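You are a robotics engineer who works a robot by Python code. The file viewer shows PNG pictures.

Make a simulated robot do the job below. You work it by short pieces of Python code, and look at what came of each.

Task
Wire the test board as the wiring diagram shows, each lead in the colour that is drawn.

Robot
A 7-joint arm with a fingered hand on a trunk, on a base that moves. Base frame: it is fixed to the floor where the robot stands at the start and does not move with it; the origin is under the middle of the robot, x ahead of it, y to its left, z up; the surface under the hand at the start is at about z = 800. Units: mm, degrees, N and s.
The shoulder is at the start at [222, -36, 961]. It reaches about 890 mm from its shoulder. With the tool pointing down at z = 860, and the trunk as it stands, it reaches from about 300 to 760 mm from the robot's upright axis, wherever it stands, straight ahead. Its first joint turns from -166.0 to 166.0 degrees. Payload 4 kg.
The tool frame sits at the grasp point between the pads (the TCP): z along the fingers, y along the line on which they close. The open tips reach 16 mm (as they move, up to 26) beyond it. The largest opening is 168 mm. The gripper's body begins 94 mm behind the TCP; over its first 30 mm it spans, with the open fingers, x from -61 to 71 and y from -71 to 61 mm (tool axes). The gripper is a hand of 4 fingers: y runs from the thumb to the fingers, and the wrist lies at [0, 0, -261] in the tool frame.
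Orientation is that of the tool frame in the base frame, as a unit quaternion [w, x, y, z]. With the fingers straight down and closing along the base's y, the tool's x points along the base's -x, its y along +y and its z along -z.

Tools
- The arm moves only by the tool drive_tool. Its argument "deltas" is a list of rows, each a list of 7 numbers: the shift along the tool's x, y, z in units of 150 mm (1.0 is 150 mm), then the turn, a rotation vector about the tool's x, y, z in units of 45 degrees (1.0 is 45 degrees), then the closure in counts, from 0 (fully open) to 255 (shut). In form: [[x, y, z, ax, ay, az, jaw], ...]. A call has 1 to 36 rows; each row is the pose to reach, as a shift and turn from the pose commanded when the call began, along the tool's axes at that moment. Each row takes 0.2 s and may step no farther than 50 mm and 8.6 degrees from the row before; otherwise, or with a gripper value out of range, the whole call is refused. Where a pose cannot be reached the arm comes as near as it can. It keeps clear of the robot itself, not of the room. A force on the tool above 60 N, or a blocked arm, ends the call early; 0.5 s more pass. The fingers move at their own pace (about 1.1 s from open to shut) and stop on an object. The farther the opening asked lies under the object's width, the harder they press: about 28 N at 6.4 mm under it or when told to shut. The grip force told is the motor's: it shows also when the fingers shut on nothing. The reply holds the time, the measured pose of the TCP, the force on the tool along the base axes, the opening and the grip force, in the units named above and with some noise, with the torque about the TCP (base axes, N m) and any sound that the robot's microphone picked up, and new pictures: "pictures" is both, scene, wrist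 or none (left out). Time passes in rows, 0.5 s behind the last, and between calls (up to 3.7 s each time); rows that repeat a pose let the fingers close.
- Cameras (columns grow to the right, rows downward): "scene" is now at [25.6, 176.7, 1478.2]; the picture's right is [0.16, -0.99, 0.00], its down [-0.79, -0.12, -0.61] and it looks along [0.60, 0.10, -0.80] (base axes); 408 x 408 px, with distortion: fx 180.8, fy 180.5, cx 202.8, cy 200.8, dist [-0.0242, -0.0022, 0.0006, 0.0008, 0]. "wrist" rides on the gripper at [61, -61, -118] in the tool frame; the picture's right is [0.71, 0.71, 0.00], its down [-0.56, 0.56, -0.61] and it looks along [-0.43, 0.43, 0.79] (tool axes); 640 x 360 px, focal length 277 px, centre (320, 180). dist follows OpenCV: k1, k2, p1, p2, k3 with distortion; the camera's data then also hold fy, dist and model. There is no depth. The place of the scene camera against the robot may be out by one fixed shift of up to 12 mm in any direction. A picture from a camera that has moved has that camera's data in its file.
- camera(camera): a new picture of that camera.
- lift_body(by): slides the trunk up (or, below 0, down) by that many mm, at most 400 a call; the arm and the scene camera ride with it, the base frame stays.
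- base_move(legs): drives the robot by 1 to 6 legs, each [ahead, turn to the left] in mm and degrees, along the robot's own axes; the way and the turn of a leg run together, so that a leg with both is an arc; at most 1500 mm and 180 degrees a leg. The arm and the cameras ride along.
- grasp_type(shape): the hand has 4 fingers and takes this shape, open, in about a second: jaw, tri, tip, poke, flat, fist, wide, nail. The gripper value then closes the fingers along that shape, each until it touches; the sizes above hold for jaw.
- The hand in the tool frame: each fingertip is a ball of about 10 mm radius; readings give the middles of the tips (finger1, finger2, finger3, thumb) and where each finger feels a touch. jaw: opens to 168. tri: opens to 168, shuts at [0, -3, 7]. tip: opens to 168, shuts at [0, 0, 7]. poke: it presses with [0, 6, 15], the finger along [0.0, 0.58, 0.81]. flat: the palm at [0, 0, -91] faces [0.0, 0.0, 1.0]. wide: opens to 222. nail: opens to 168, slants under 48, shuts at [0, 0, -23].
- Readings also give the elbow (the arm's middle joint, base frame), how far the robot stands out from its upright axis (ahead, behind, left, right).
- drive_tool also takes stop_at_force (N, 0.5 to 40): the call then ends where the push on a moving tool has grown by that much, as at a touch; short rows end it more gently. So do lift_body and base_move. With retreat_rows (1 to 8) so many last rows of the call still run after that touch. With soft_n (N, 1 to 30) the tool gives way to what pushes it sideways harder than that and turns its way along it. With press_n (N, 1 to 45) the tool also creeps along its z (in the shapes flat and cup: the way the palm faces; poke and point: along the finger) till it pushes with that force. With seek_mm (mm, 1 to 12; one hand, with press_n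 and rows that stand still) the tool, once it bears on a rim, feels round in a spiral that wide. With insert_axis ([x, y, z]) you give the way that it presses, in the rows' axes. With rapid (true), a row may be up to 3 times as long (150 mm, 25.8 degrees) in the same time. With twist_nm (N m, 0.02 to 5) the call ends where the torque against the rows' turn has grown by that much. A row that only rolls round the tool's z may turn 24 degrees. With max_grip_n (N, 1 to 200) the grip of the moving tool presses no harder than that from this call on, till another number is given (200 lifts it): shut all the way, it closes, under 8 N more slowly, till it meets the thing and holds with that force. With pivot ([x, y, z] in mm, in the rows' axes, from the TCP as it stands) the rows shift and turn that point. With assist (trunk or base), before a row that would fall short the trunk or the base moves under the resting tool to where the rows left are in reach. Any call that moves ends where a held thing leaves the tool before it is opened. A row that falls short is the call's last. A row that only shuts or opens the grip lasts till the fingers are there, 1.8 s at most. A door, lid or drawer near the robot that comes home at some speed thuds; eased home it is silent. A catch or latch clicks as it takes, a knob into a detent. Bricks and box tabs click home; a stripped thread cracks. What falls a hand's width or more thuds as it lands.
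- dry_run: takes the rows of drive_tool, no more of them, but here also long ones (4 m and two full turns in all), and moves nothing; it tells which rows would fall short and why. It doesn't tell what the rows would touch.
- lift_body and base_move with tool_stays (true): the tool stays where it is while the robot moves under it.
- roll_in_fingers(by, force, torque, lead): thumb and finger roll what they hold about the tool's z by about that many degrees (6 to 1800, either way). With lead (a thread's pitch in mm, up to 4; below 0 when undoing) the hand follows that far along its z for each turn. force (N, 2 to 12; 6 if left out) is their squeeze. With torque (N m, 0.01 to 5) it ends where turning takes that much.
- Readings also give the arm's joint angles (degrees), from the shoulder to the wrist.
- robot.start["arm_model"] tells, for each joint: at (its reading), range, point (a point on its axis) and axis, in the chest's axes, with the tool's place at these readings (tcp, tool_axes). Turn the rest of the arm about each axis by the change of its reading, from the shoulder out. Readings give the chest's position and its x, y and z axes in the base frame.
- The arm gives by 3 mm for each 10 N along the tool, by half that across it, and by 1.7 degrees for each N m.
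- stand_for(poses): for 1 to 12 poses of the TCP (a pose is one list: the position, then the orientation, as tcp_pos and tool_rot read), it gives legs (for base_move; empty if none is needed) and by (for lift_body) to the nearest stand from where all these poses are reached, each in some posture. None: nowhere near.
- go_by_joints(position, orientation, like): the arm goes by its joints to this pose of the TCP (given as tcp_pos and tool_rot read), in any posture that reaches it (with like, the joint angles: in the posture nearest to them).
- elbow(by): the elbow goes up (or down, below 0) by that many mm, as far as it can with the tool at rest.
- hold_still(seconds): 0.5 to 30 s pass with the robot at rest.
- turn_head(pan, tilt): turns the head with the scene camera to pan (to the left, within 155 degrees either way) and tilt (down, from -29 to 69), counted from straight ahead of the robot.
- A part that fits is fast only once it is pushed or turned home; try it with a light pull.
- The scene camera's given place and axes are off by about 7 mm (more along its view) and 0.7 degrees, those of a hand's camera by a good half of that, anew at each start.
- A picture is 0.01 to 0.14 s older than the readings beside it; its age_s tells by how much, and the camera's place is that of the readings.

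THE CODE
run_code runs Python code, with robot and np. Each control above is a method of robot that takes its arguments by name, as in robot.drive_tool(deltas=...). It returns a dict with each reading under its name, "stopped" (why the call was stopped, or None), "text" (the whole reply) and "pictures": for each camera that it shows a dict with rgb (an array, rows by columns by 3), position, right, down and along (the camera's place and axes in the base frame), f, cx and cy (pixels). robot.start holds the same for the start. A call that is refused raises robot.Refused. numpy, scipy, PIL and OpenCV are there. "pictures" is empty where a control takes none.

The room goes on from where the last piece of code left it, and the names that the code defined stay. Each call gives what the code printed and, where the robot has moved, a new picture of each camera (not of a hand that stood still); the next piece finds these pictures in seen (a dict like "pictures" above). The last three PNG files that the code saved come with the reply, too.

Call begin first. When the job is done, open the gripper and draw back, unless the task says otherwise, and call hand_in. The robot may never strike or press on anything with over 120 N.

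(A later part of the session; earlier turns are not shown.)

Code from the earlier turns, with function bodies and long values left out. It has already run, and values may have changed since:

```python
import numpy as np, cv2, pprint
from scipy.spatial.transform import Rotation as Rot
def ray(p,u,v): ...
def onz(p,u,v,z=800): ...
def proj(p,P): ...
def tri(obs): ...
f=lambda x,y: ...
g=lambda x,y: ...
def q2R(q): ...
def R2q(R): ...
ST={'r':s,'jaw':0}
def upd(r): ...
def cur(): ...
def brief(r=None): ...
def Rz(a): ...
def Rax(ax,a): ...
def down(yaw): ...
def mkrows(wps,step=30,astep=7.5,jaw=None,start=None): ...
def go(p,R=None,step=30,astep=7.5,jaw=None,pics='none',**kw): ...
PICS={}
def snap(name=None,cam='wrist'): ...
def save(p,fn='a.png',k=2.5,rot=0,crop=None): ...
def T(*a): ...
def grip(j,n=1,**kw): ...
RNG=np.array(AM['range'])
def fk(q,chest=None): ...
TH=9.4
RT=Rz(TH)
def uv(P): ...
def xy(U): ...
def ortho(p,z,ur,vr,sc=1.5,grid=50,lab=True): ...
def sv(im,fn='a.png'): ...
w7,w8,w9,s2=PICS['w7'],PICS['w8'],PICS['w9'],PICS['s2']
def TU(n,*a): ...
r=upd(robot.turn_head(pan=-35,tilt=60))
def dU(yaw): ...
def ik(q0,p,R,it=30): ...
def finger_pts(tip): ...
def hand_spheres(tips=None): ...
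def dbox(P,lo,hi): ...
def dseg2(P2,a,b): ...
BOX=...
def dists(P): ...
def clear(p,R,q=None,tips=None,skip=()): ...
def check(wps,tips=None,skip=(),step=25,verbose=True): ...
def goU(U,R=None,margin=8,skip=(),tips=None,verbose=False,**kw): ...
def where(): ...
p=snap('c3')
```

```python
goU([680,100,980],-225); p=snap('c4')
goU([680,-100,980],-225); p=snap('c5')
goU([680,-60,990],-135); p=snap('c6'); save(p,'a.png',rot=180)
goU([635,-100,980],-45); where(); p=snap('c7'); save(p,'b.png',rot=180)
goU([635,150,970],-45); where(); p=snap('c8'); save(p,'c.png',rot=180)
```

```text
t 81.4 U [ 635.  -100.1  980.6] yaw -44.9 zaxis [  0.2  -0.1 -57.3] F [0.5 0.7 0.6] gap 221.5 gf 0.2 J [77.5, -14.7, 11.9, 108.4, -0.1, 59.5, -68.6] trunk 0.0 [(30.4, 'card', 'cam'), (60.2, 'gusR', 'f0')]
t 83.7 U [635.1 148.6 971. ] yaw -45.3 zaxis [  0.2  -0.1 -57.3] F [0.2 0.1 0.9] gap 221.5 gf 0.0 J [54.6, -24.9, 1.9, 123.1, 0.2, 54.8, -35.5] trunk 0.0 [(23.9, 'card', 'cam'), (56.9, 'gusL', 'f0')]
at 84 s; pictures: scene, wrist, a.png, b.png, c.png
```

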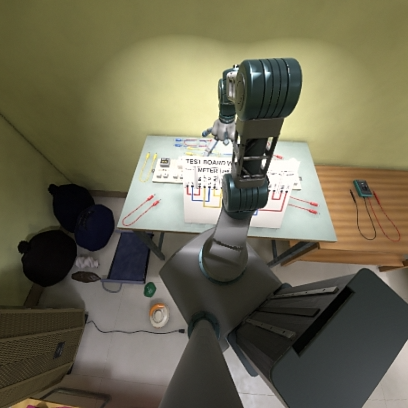

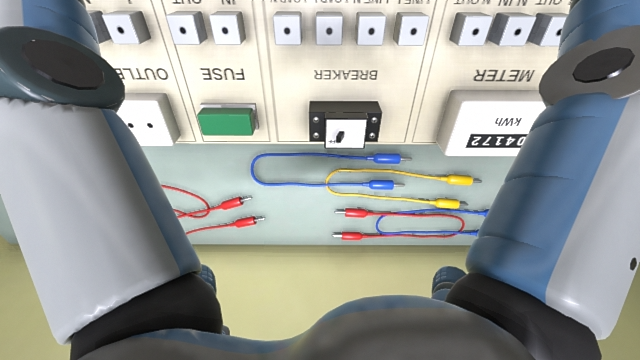

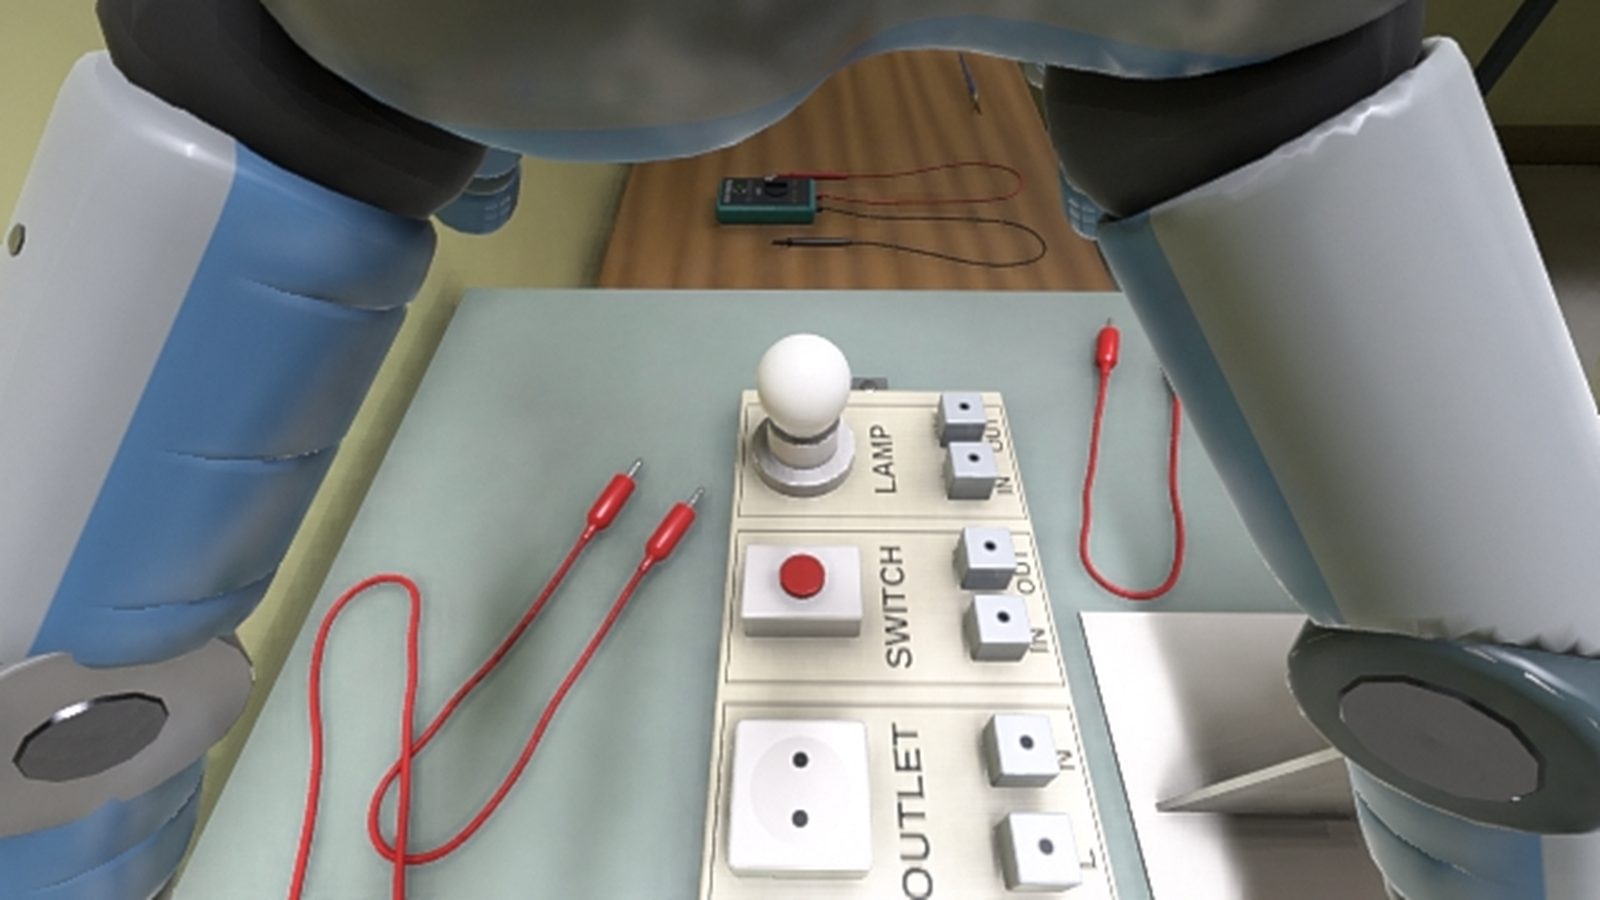

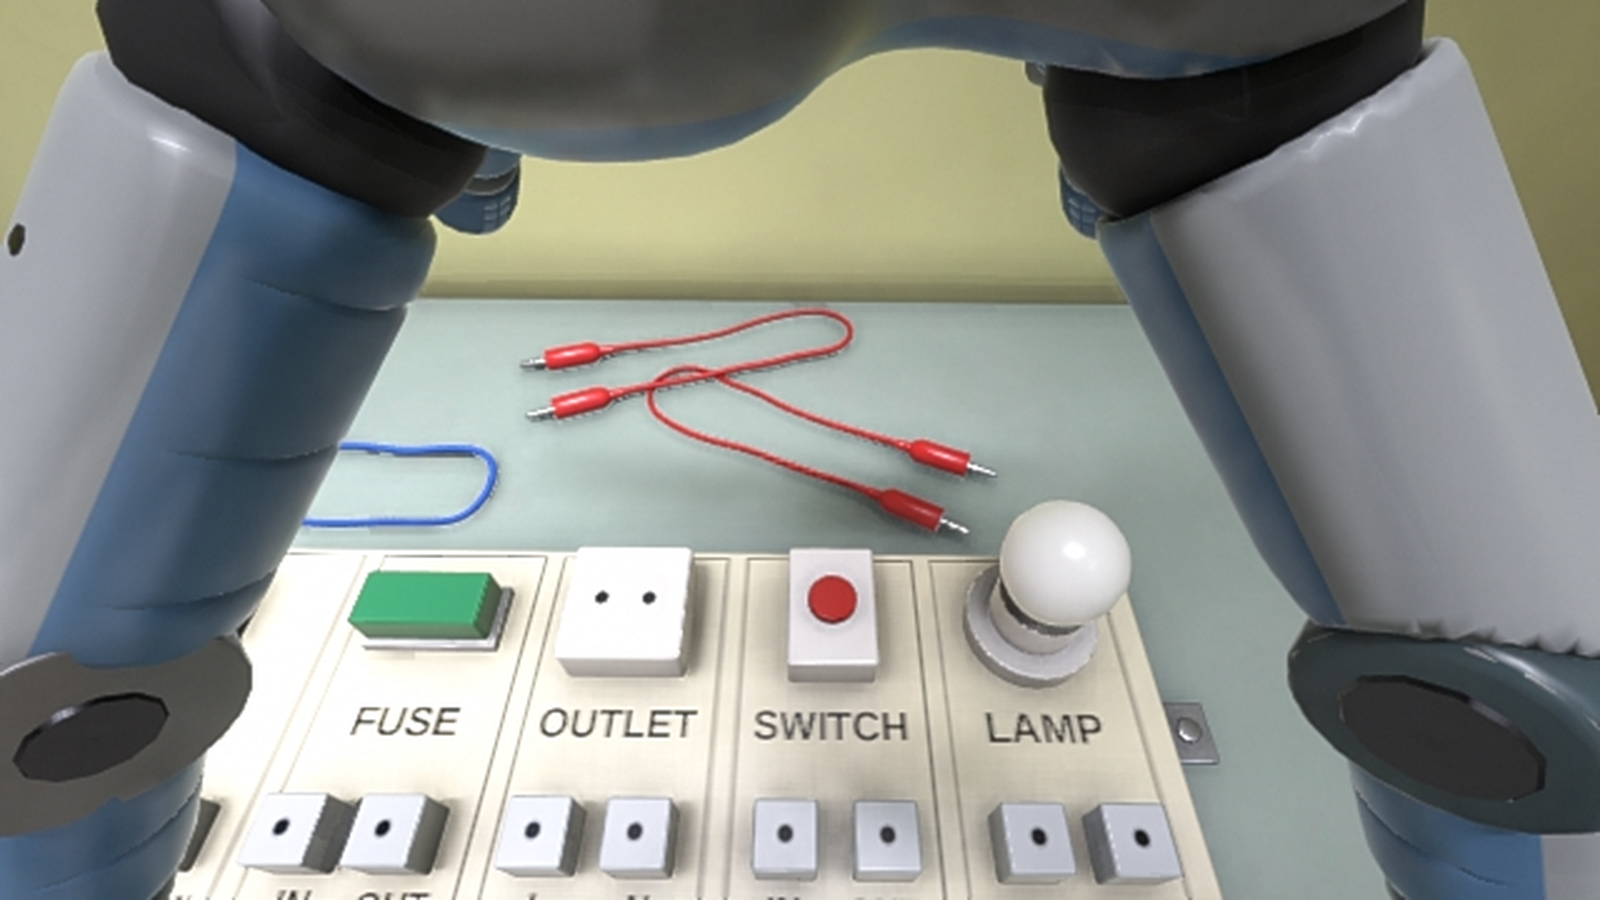

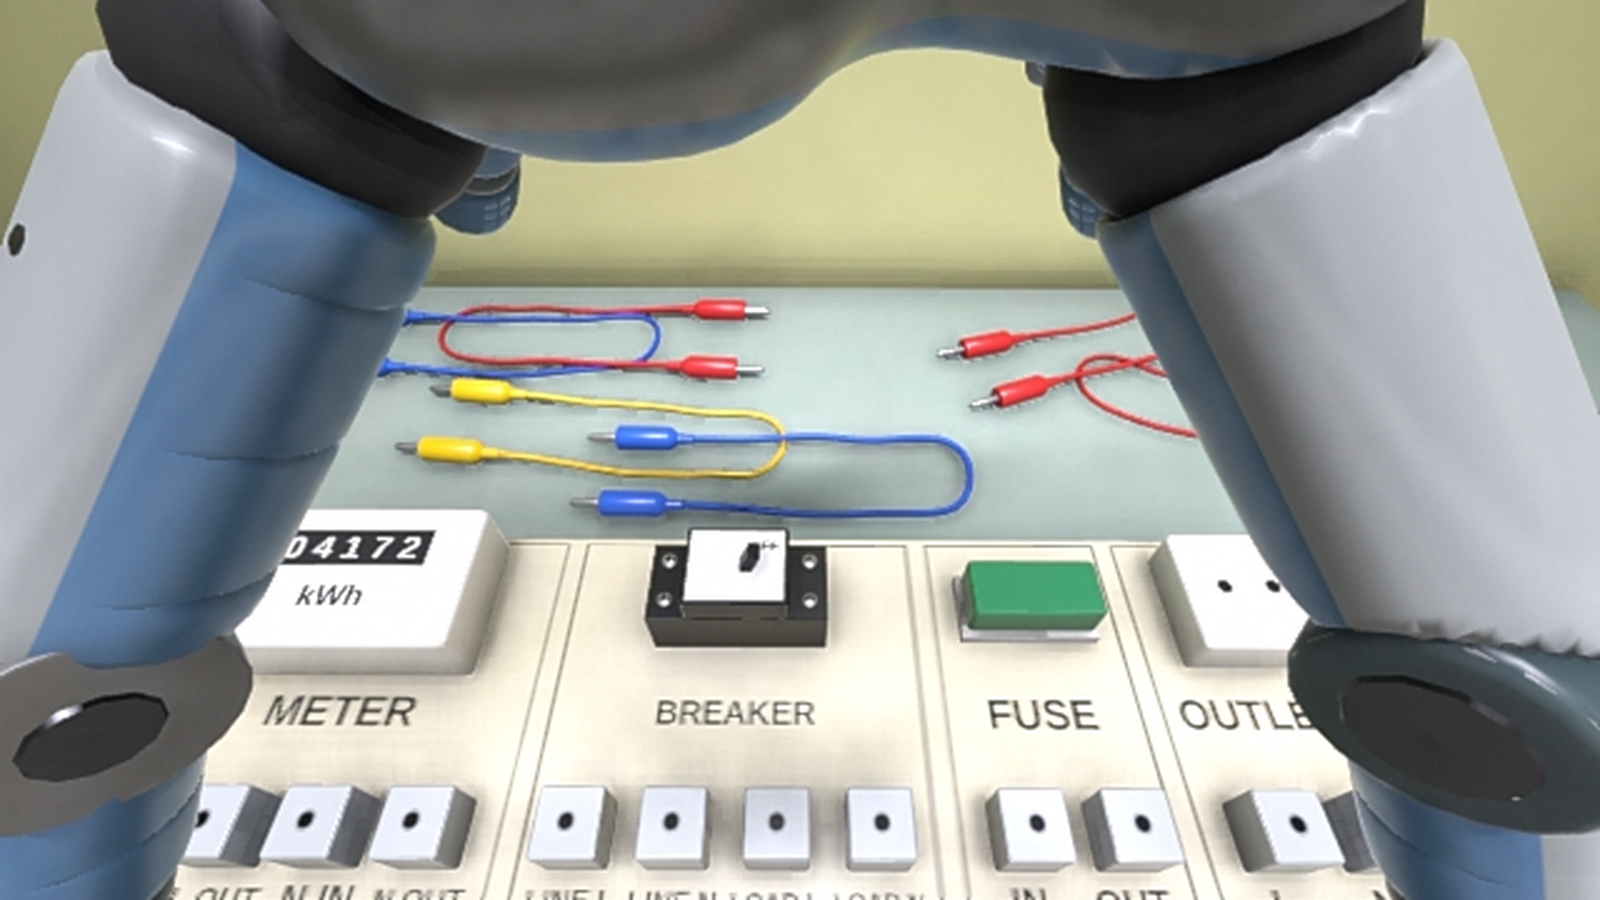

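```python
from scipy.optimize import least_squares
from scipy import ndimage as ndi
V0=np.array([466,432,382,348,314,280,229,195,161,127,76,42,-8,-42,-93,-127,-178,-212.])
SOCK=np.stack([np.full(18,593.),V0,np.full(18,833.)],1)
def findhole(p,P,win=9):
    q=proj(p,P)[0]; x,y=int(q[0]),int(q[1])
    if x<win+6 or y<win or x>640-win-6 or y>360-win-6: return None
    G=p['rgb'].astype(float).mean(2); dist=np.linalg.norm(P-p['position']); rp=2.4*p['f']/dist
    dog=ndi.gaussian_filter(G,rp*0.7)-ndi.gaussian_filter(G,rp*1.3)
    # dark dot with a bright ring all round
    best=None
    for yy in range(y-win,y+win+1):
        for xx in range(x-win,x+win+1):
            if yy<2*rp+1 or yy>358-2*rp: continue
            if dog[yy,xx]<-4 and dog[yy,xx]==dog[yy-1:yy+2,xx-1:xx+2].min():
                a=np.linspace(0,6.28,16,endpoint=False); ring=ndi.map_coordinates(G,[yy+2*rp*np.sin(a),xx+2*rp*np.cos(a)],order=1)
                sc=ring.min()-G[yy,xx]
                if ring.min()>110 and sc>25 and (best is None or sc>best[0]): best=(sc,xx,yy,np.median(ring))
    if best is None: return None
    _,xx,yy,bg=best; k=int(np.ceil(rp*1.7)); Y,X=np.mgrid[yy-k:yy+k+1,xx-k:xx+k+1]
    w=np.clip(bg-G[yy-k:yy+k+1,xx-k:xx+k+1]-0.2*(bg-G[yy,xx]),0,None)*((X-xx)**2+(Y-yy)**2<=(rp*1.8)**2)
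    return np.array([(w*X).sum()/w.sum()+.5,(w*Y).sum()/w.sum()+.5])
OBS=[]
for n in ['c1','c2','c3','c4','c5','c6','c7','c8']:
    p=PICS[n]; o=[]
    for i in range(18):
        if np.linalg.norm(xy(SOCK[i])-p['position'])>380: continue
        h=findhole(p,xy(SOCK[i]))
        if h is not None: OBS.append((n,i,h)); o.append((i,*np.round(h-proj(p,xy(SOCK[i]))[0],1)))
    print(n,[tuple(map(float,a)) for a in o])
def corr(p,c):
    M=np.array([p['right'],p['down'],p['along']]).T; U_,_,Vt=np.linalg.svd(M); M=U_@Vt
    M2=M@Rot.from_rotvec(np.radians(c[3:6])).as_matrix()
    q=dict(p); q['position']=p['position']+M@c[:3]; q['right'],q['down'],q['along']=M2.T; q['f']=p['f']*(1+c[6]/100); return q
def res(x):
    c=x[:7]; r=[]
    for n,i,h in OBS:
        v=x[10+i]; r+=list(proj(corr(PICS[n],c),xy([x[7]+x[8]*(v-125)/1000,v,x[9]]))[0]-h)
    return np.r_[r,c[:3]/10,c[3:6]/1,c[6]/0.3]
sol=least_squares(res,np.r_[np.zeros(7),593,0,833,V0],loss='soft_l1')
np.set_printoptions(precision=2); print(sol.x, np.diff(sol.x[10:])); rr=sol.fun[:-7].reshape(-1,2)
for n in ['c1','c2','c3','c4','c5','c6','c7','c8']:
    m=[k for k,o in enumerate(OBS) if o[0]==n]; print(n,rr[m].mean(0),rr[m].std(0))
```

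```text
c1 [(0.0, -6.2, 4.3), (1.0, -6.7, 3.9), (2.0, -7.6, 3.3), (3.0, -8.2, 3.0), (4.0, -8.9, 2.6)]
c2 [(1.0, 8.4, 5.8), (2.0, 7.1, 5.3), (3.0, 6.4, 5.0), (4.0, 5.7, 4.7), (5.0, 5.1, 4.2), (6.0, 4.3, 3.1)]
c3 [(0.0, 3.9, -7.4), (1.0, 5.1, -6.9), (2.0, 6.7, -6.2), (3.0, 7.7, -5.6), (4.0, 8.7, -5.2), (5.0, 9.5, -4.7), (6.0, 9.8, -3.9)]
c4 [(5.0, 4.5, -4.5), (6.0, 5.1, -4.0), (7.0, 6.1, -3.8), (8.0, 6.9, -3.5), (9.0, 7.8, -3.2), (10.0, 8.1, -2.8), (11.0, 8.9, -2.5)]
c5 [(10.0, 1.9, -1.1), (11.0, 2.7, -0.9), (12.0, 4.0, -0.5), (13.0, 4.8, -0.2), (14.0, 5.0, 0.1), (15.0, 5.7, 0.3), (16.0, 5.7, 0.7), (17.0, 6.3, 0.9)]
c6 [(12.0, 2.3, 2.1), (13.0, 2.0, 2.5), (14.0, 1.3, 1.8), (15.0, 1.1, 1.9), (16.0, 0.6, 1.2), (17.0, 0.3, 1.2)]
c7 [(10.0, 2.6, 0.8), (11.0, 1.9, 0.3), (12.0, 0.6, -0.5), (13.0, -0.4, -1.1), (14.0, -0.7, -1.9), (15.0, -1.9, -2.4), (16.0, -2.5, -3.2), (17.0, -3.9, -3.8)]
c8 [(4.0, -3.3, 2.2), (5.0, -3.8, 1.7), (6.0, -3.7, 1.2), (7.0, -4.5, 0.9), (8.0, -5.4, 0.5), (9.0, -6.4, 0.1), (10.0, -6.8, -0.5), (11.0, -7.9, -0.8)]
[  -2.1     2.18   -1.32   -0.73    0.02   -0.07    0.01  596.26    9.85  843.03  458.26  424.73  374.66  340.62  306.13  272.14  222.23  187.84  153.95
  120.05   70.71   36.84  -12.72  -46.55  -96.33 -130.24 -180.02 -213.89] [-33.53 -50.07 -34.05 -34.48 -33.99 -49.92 -34.38 -33.9  -33.9  -49.34 -33.87 -49.56 -33.83 -49.78 -33.91 -49.78 -33.86]
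c1 [ 0.78 -0.1 ] [0.27 0.08]
c2 [0.24 0.65] [0.05 0.1 ]
c3 [0.58 1.14] [0.29 0.47]
c4 [-0.71  0.36] [0.28 0.03]
c5 [-0.16 -1.43] [0.35 0.13]
c6 [ 0.15 -0.36] [0.03 0.03]
c7 [-0.56 -0.78] [0.1  0.11]
c8 [0.11 0.6 ] [0.33 0.37]
at 84 s; pictures: none, as the robot has not moved
```

```python
CAL=sol.x[:7].copy(); x=sol.x
SOCK=np.array([[x[7]+x[8]*(v-125)/1000,v,x[9]] for v in x[10:]])
np.set_printoptions(precision=1)
def snap(name=None,cam='wrist'):
    p=robot.camera(camera=cam)['pictures'][cam]
    if cam=='wrist': p=corr(p,CAL)
    p['tcp'],p['R']=cur(); p['tips']=np.array(ST['r']['fingertips'])
    if name: PICS[name]=p
    return p
C={n:corr(PICS[n],CAL) for n in ['c1','c2','c3','c4','c5','c6','c7','c8']}
def TC(n,*a):
    X,res=tri([(C[p],*g(x,y)) for p,x,y in a]); print(n,uv(X),res)
TC('meter top FL',('c1',986,592),('c2',807,541),('c3',902,627))
TC('meter top BL',('c1',968,479),('c2',659,540),('c3',911,792))
TC('meter top FR',('c1',1200,596),('c3',648,625),('c8',462,648))
TC('supply top FL',('c1',765,585),('c2',789,822),('c3',1147,651))
TC('board BL',('c1',721,506),('c3',1238,840))
TC('board FL',('c1',694,827),('c3',1125,497))
TC('yellow pin tip',('c2',431,560),('c1',956,377),('c8',432,393))
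TC('yellow pin tip2',('c2',522,567),('c1',956,430),('c8',397,449))
TC('blue pin tip',('c2',312,737),('c1',832,353))
TC('lever',('c8',750,552),('c3',310,682),('c2',755,205))
TC('bulb',('c6',804,382),('c7',1065,563))
TC('button',('c6',802,575),('c7',832,598))
TC('outlet hole',('c6',799,818),('c7',601,597),('c8',1224,586))
TC('fuse FL',('c7',350,625),('c8',971,619))
goU([640,420,1000],-45); r=upd(robot.grasp_type(shape='tip')); ST['jaw']=0; grip(200)
goU([520,470,1000],-38)
goU([481,482,900],-38); where(); p=snap('e1'); save(p,'a.png'); sv(ortho(p,807,(400,560),(400,560),6,10),'b.png')
```

```text
meter top FL [653.8 369.8 851.8] [0.8, 0.6, 1.4]
meter top BL [711.5 368.3 851.9] [1.0, 1.4, 0.6]
meter top FR [653.2 273.1 845.7] [2.2, 2.1, 1.7]
supply top FL [660.5 464.2 844. ] [0.8, 1.0, 1.0]
board BL [720.8 489.5 816.9] [0.0, 0.0]
board FL [571.2 490.9 817.7] [1.7, 1.7]
yellow pin tip [820.4 352.  809.1] [1.0, 2.2, 2.0]
yellow pin tip2 [778.7 356.7 809.1] [0.4, 0.6, 1.0]
blue pin tip [839.1 428.7 812.9] [1.5, 1.5]
lever [680.8 165.4 867.6] [0.6, 0.8, 0.5]
bulb [ 676.4 -197.6  878.4] [0.2, 0.2]
button [ 677.5 -113.5  848. ] [0.0, 0.0]
outlet hole [678.6 -20.6 846. ] [0.5, 0.3, 0.4]
fuse FL [668.4  79.8 840.1] [1.0, 1.0]
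t 92.7 U [483.3 480.3 897.4] yaw -37.8 zaxis [ -0.1  -0.2 -57.3] F [ 0.6 -0.3 -0.3] gap 36.4 gf 0.0 J [14.4, -35.6, 13.1, 126.7, 0.2, 40.3, 7.9] trunk 0.0 [(63.8, 'card', 'shoulder'), (64.6, 'socks', 'f2')]
at 93 s; pictures: scene, wrist, a.png, b.png
```

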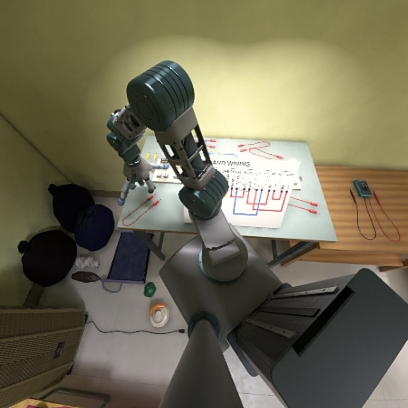

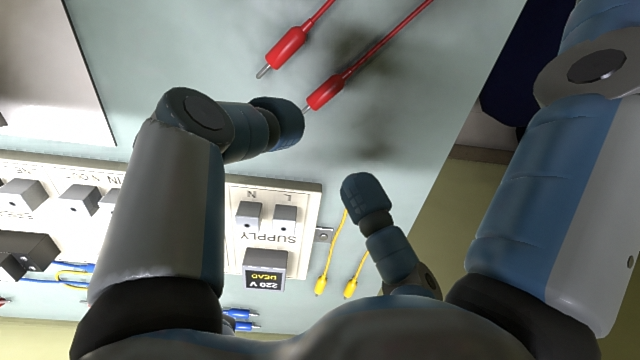

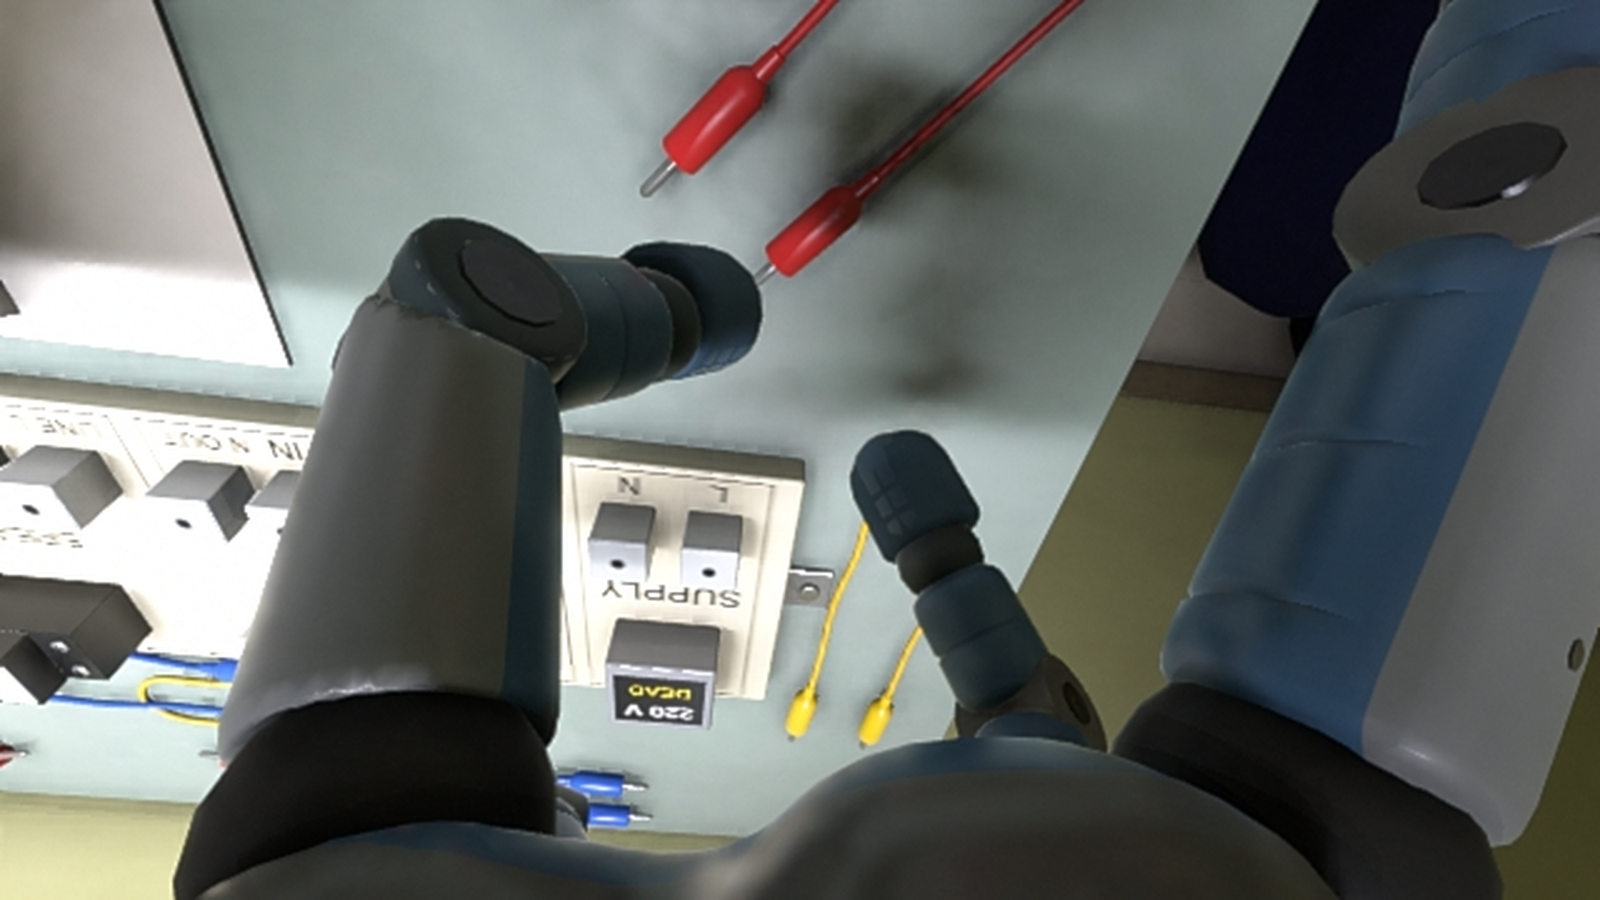

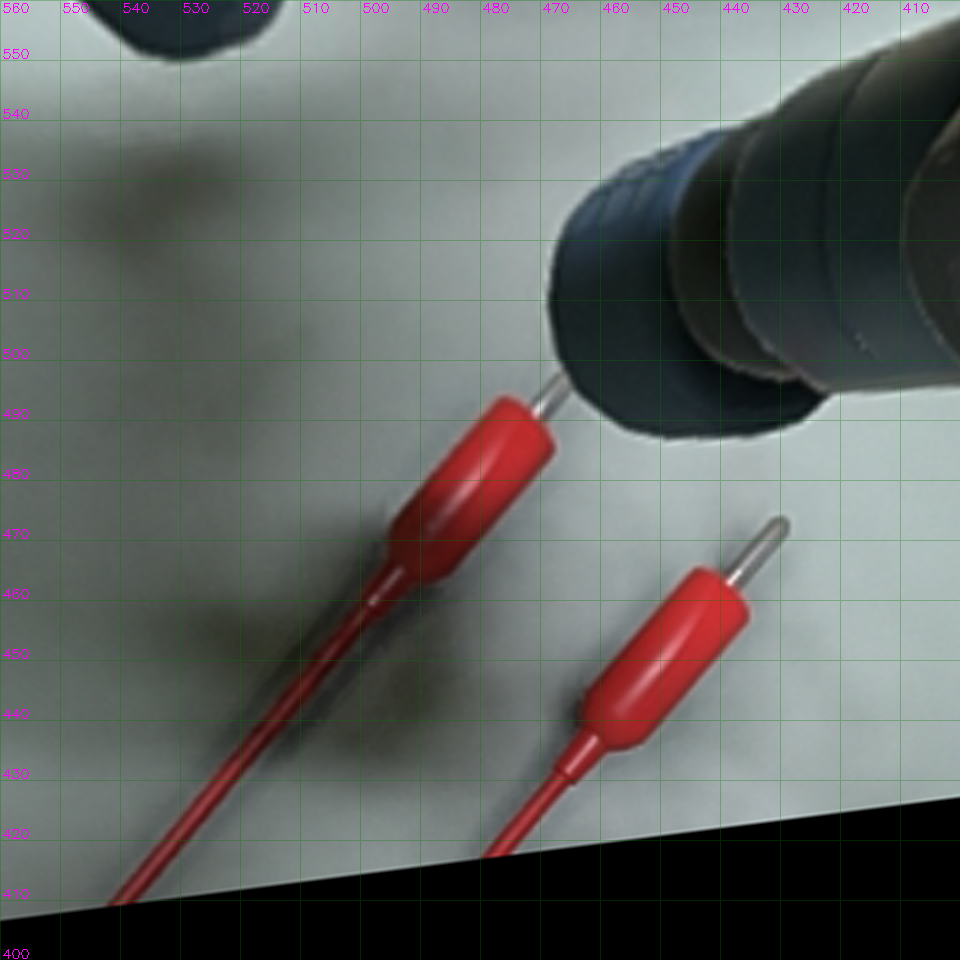

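```python
BOX.update({'board':((570,-252,700),(723,492,818)),'socks':((582,-228,700),(611,472,844)),'supply':((658,418,700),(706,467,846)),'meter':((651,270,700),(714,372,853)),'breaker':((662,133,700),(703,212,872)),
 'fuse':((662,23,700),(697,85,841)),'outlet':((652,-58,700),(706,-2,847)),'switch':((652,-132,700),(706,-95,850)),'lamp':((650,-226,700),(704,-170,900)),'table':((318,-347,700),(912,595,802))})
def fine(U,R=None,tol=0.7,n=3):
    if np.isscalar(R): R=dU(R)
    for _ in range(n):
        p,Rc=cur(); ae=0 if R is None else np.degrees(np.linalg.norm(Rot.from_matrix(Rc.T@R).as_rotvec()))
        if np.linalg.norm(p-xy(U))<tol and ae<0.5: break
        r=go(xy(U),R)
        if r['stopped']: break
def rel(dUv,step=10,**kw):
    p,R=cur(); return go(p+xy(dUv),None,step=step,**kw)
a=np.radians(-40.6); d=np.array([np.cos(a),np.sin(a)]); pin=np.array([461.5,439.5])-22*d
grip(210)
goU([*pin,850],-40.6); fine([*pin,835],-40.6); where(); print(ST['r']['fingertips'])
p=snap('e2'); save(p,'a.png')
r=rel([0,0,-25],step=2,stop_at_force=3); print(r['text']); where()
p=snap('e3'); save(p,'b.png')
```

```text
t 96.8 U [444.5 452.2 836.5] yaw -41.0 zaxis [ -0.4   0.2 -57.3] F [ 0.4  0.  -0.1] gap 27.8 gf 0.0 J [16.1, -41.7, 18.5, 137.1, -0.3, 24.4, 15.7] trunk 0.0 [(17.6, 'table', 'f3'), (34.2, 'socks', 'f2')]
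[[124.1, -0.2, -13.3], [-0.3, 23.2, 6.7], [-124.2, -0.4, -13.6], [0.3, -24.3, 7.0]]
STOPPED stopped in row 12: the force on the tool changed by as much as was asked; the commanded pose now lies on the row's line, as far along as the tool got
time_s: 99.7
tcp_pos: [364.7, 518.9, 817.9]
tool_rot: [-0.004, 0.272, 0.962, 0.0]
force: [0.2, -0.4, 1.4]
wrist_torque: [0.02, 0.02, -0.01]
finger_gap: 28.6
grip_force: 0.0
shape: tip
fingertips: [[124.1, -0.2, -13.3], [-0.3, 23.2, 6.7], [-124.2, -0.4, -13.6], [0.3, -24.3, 7.0]]
touch: [-, -, -, [-2.8, -24.4, 18.0]]
joint angles: [16.0, -41.3, 22.6, 136.9, -0.3, 20.6, 15.5]
elbow: [330.9, 389.7, 1334.7]
joints allow a turn about the tool's z of: [180.0, -190.0]
trunk travel left (down, up): [-590.0, 0.0]
robot x, y, heading: [113.9, 129.3, 48.3]
stands out: [534.0, 258.0, 267.0, 267.0]
chest position: [112.9, 127.3, 1106.8]
chest axes: [[0.6627, 0.7489, 0.0], [-0.7489, 0.6627, -0.0001], [0.0, 0.0, 1.0]]
head pan, tilt: [-35.0, 60.0]
stopped in row 12: the force on the tool changed by as much as was asked; the commanded pose now lies on the row's line, as far along as the tool got
t 99.7 U [444.6 452.4 817.9] yaw -41.0 zaxis [ -0.4   0.2 -57.3] F [ 0.1 -0.4  1.4] gap 28.6 gf 0.0 J [16.0, -41.3, 22.6, 136.9, -0.3, 20.6, 15.5] trunk 0.0 [(-1.0, 'table', 'f3'), (24.2, 'board', 'f2')]
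at 100 s; pictures: scene, wrist, a.png, b.png
```

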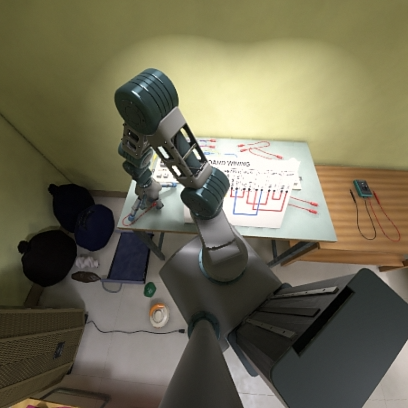

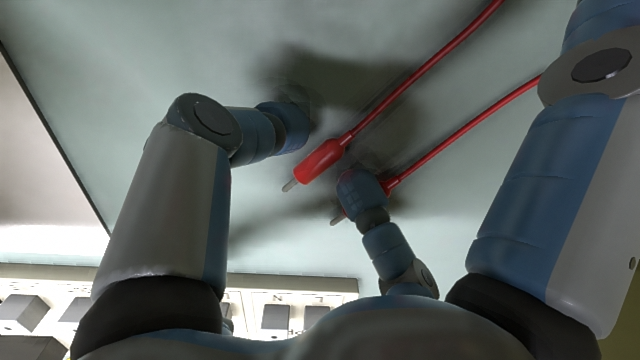

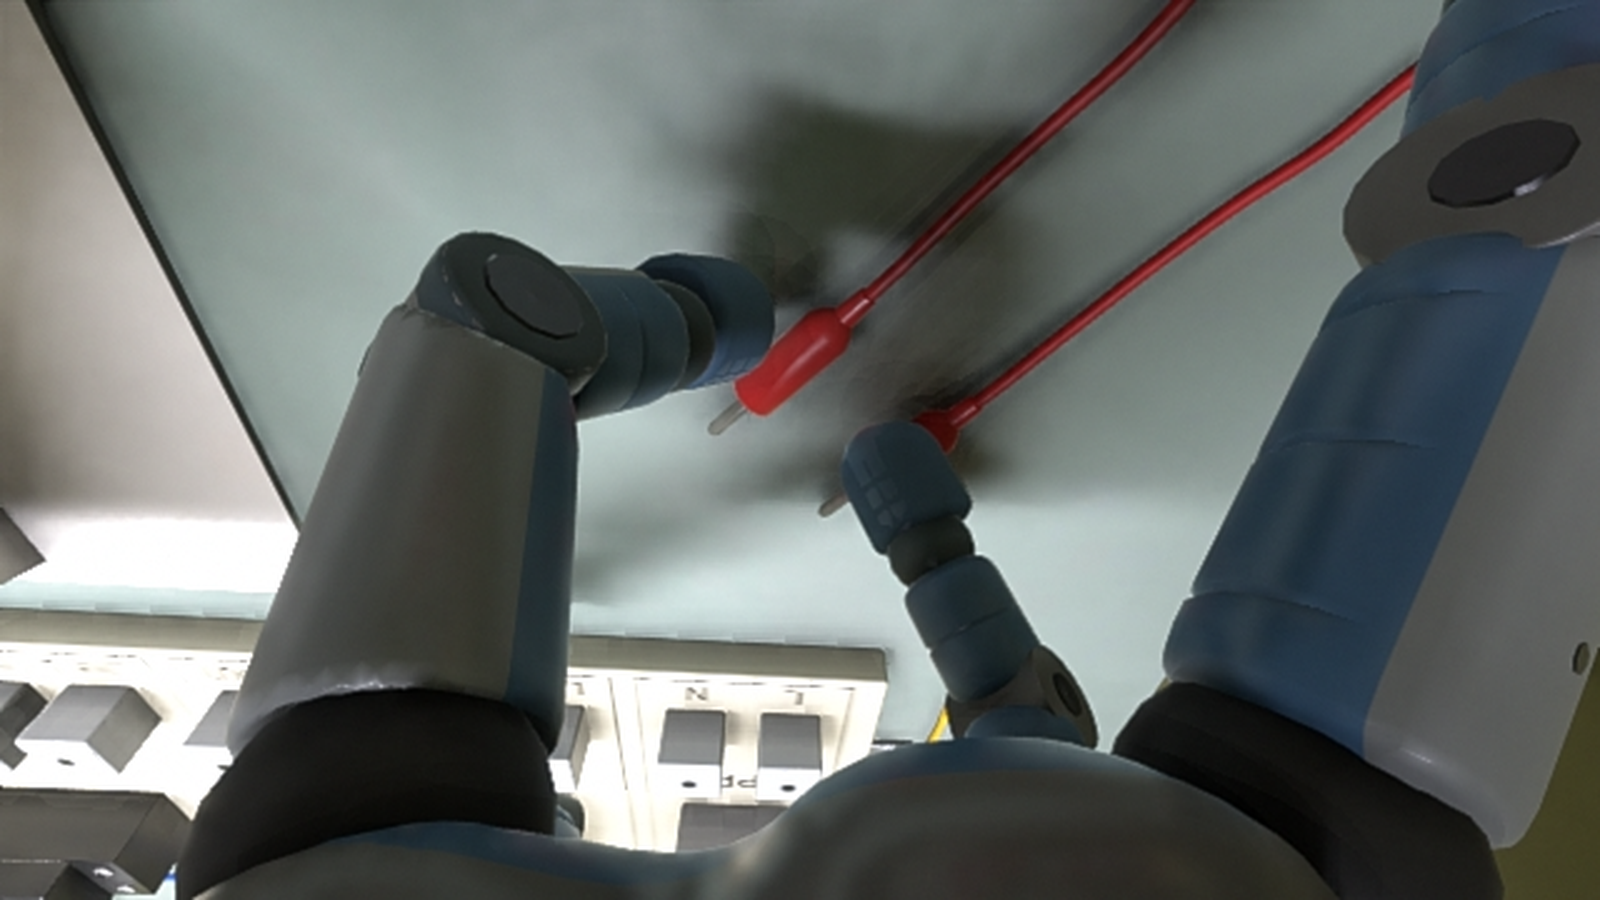

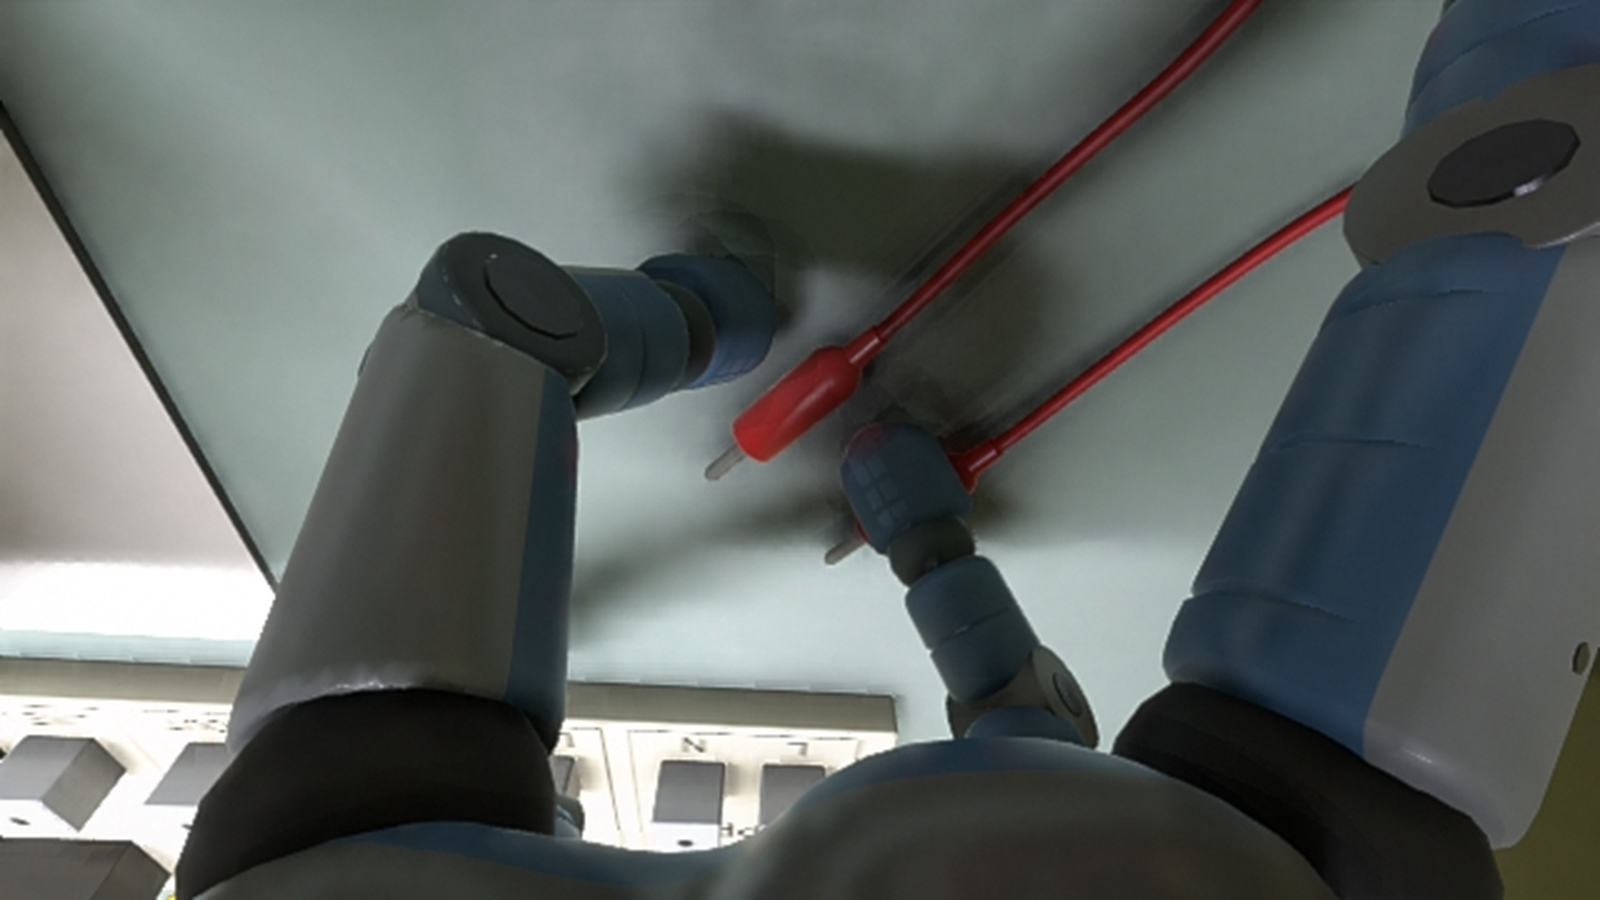

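```python
BOX['table']=((318,-347,700),(912,595,800))
r=grip(255,max_grip_n=5); print(r['text'][:520])
p=snap('e4'); save(p,'a.png',k=4,crop=(200,60,460,260))
r=rel([0,0,60],step=8); print(r['text'][:520]); where()
p=snap('e5'); save(p,'b.png',k=4,crop=(200,60,460,260))
```

```text
time_s: 100.4
tcp_pos: [364.7, 518.8, 818.1]
tool_rot: [-0.004, 0.272, 0.962, 0.0]
force: [0.0, 0.4, 1.1]
mean force: [-0.25, -0.09, 1.11]
wrist_torque: [-0.04, 0.03, -0.01]
finger_gap: 8.3
grip_force: 0.1
shape: tip
fingertips: [[124.1, -0.2, -13.3], [-0.2, 16.6, 7.4], [-124.2, -0.4, -13.6], [0.5, -12.7, 6.9]]
touch: [-, -, -, [-2.4, -12.0, 17.7]]
joint angles: [16.0, -41.3, 22.6, 136.9, -0.4, 20.6, 15.5]
elbow: [330.9, 389.7, 1334.7]
joints allow a turn about the tool's z of: [180.0, -190.0]
trunk travel left (do
time_s: 102.5
tcp_pos: [365.6, 518.4, 879.2]
tool_rot: [-0.003, 0.272, 0.962, 0.0]
force: [0.3, -0.5, -0.5]
wrist_torque: [-0.03, 0.0, 0.01]
finger_gap: 4.1
grip_force: 4.0
shape: tip
fingertips: [[103.0, 0.1, 1.3], [0.4, 14.2, 7.2], [-102.6, -0.5, 2.1], [0.4, -10.4, 7.9]]
touch: [-, [0.1, 7.5, 9.6], -, [-0.5, -3.9, 10.9]]
joint angles: [16.0, -41.4, 9.7, 137.0, -0.4, 33.3, 15.7]
elbow: [313.9, 336.1, 1357.7]
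joints allow a turn about the tool's z of: [180.0, -190.0]
trunk travel left (down, up): [-590.0, 0.0]
robo
t 102.5 U [445.4 451.7 879.2] yaw -41.0 zaxis [ -0.3   0.1 -57.3] F [ 0.2 -0.5 -0.5] gap 4.1 gf 4.0 J [16.0, -41.4, 9.7, 137.0, -0.4, 33.3, 15.7] trunk 0.0 [(57.8, 'socks', 'f2'), (61.3, 'table', 'f3')]
at 103 s; pictures: scene, wrist, a.png, b.png
```

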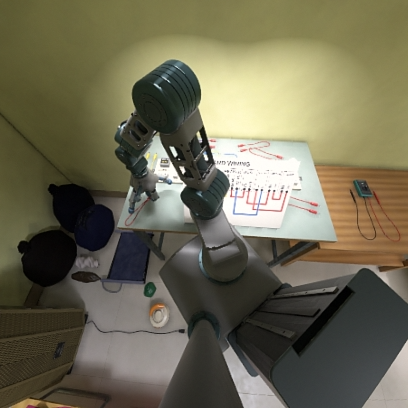

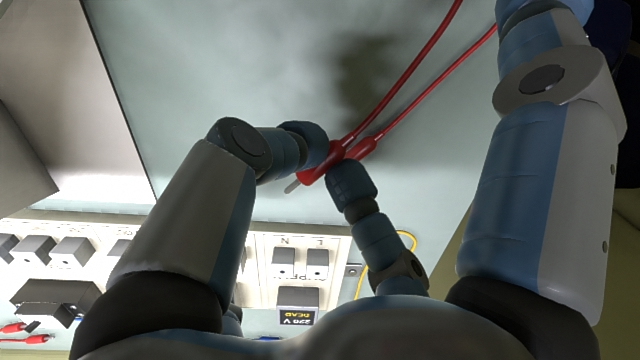

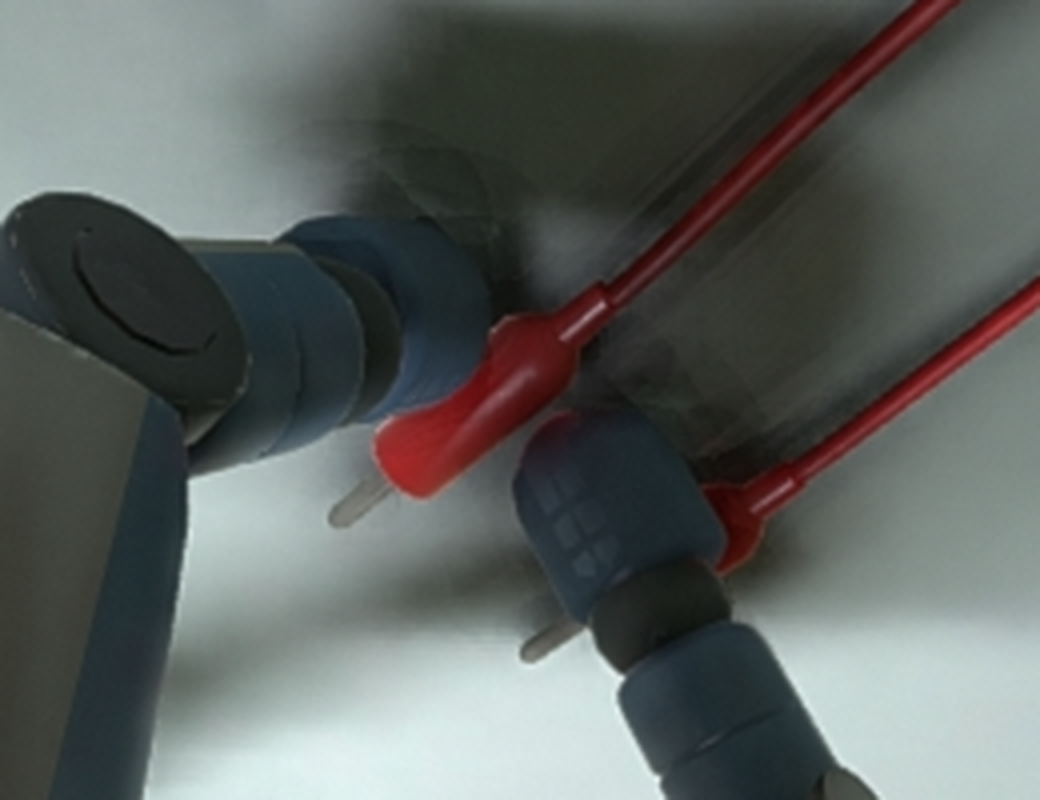

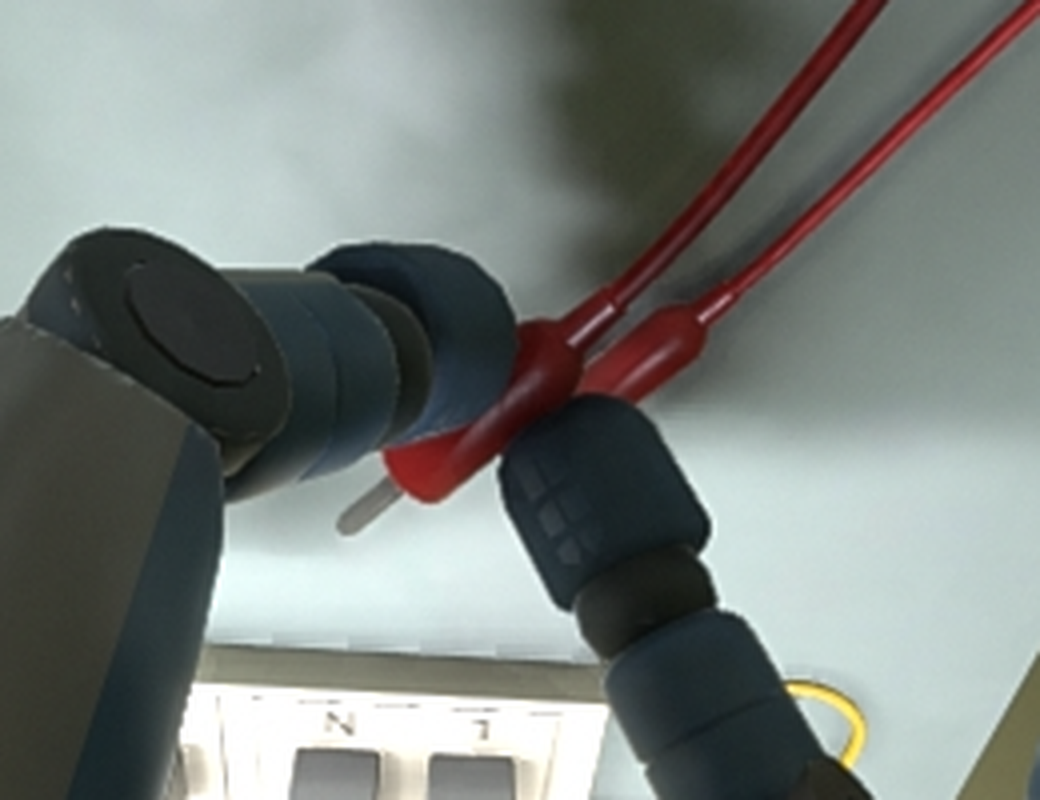

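```python
rel([0,0,-15],step=8)
ims=[]
for n_ in (2,1):
    r=grip(255,n=8,max_grip_n=n_); print(n_,r['finger_gap'],r['grip_force'],r['fingertips'],r.get('touch'),r['stopped'])
    ims.append(snap()['rgb'][90:230,240:400])
for n_,j in ((5,245),(5,240),(10,245),(200,245),(200,255)):
    r=grip(j,n=8,max_grip_n=n_); print(n_,j,r['finger_gap'],r['grip_force'],r['fingertips'],r.get('touch'),r['stopped'])
    ims.append(snap()['rgb'][90:230,240:400])
    if r['stopped'] or r['grip_force']<0.5: break
while len(ims)<8: ims.append(ims[0]*0)
save(np.vstack([np.hstack(ims[:4]),np.hstack(ims[4:8])]),'a.png',k=2.5)
```

```text
2 3.8 2.2 [[119.4, 0.0, -8.3], [0.4, 14.2, 7.2], [-118.5, 0.1, -7.1], [-0.3, -10.3, 7.2]] [None, [-0.4, 7.4, 9.2], None, [-0.8, -3.3, 10.6]] None
1 3.8 0.7 [[120.6, -0.5, -10.0], [0.4, 14.2, 7.2], [-121.5, 0.1, -10.1], [-0.3, -10.3, 7.2]] [None, [0.2, 6.8, 10.3], None, [0.8, -4.2, 10.9]] None
5 245 8.6 0.1 [[124.9, 0.4, -13.4], [-0.5, 13.5, 6.1], [-123.5, 0.0, -12.2], [-0.6, -12.8, 6.2]] None None
at 109 s; pictures: scene, wrist, a.png
```

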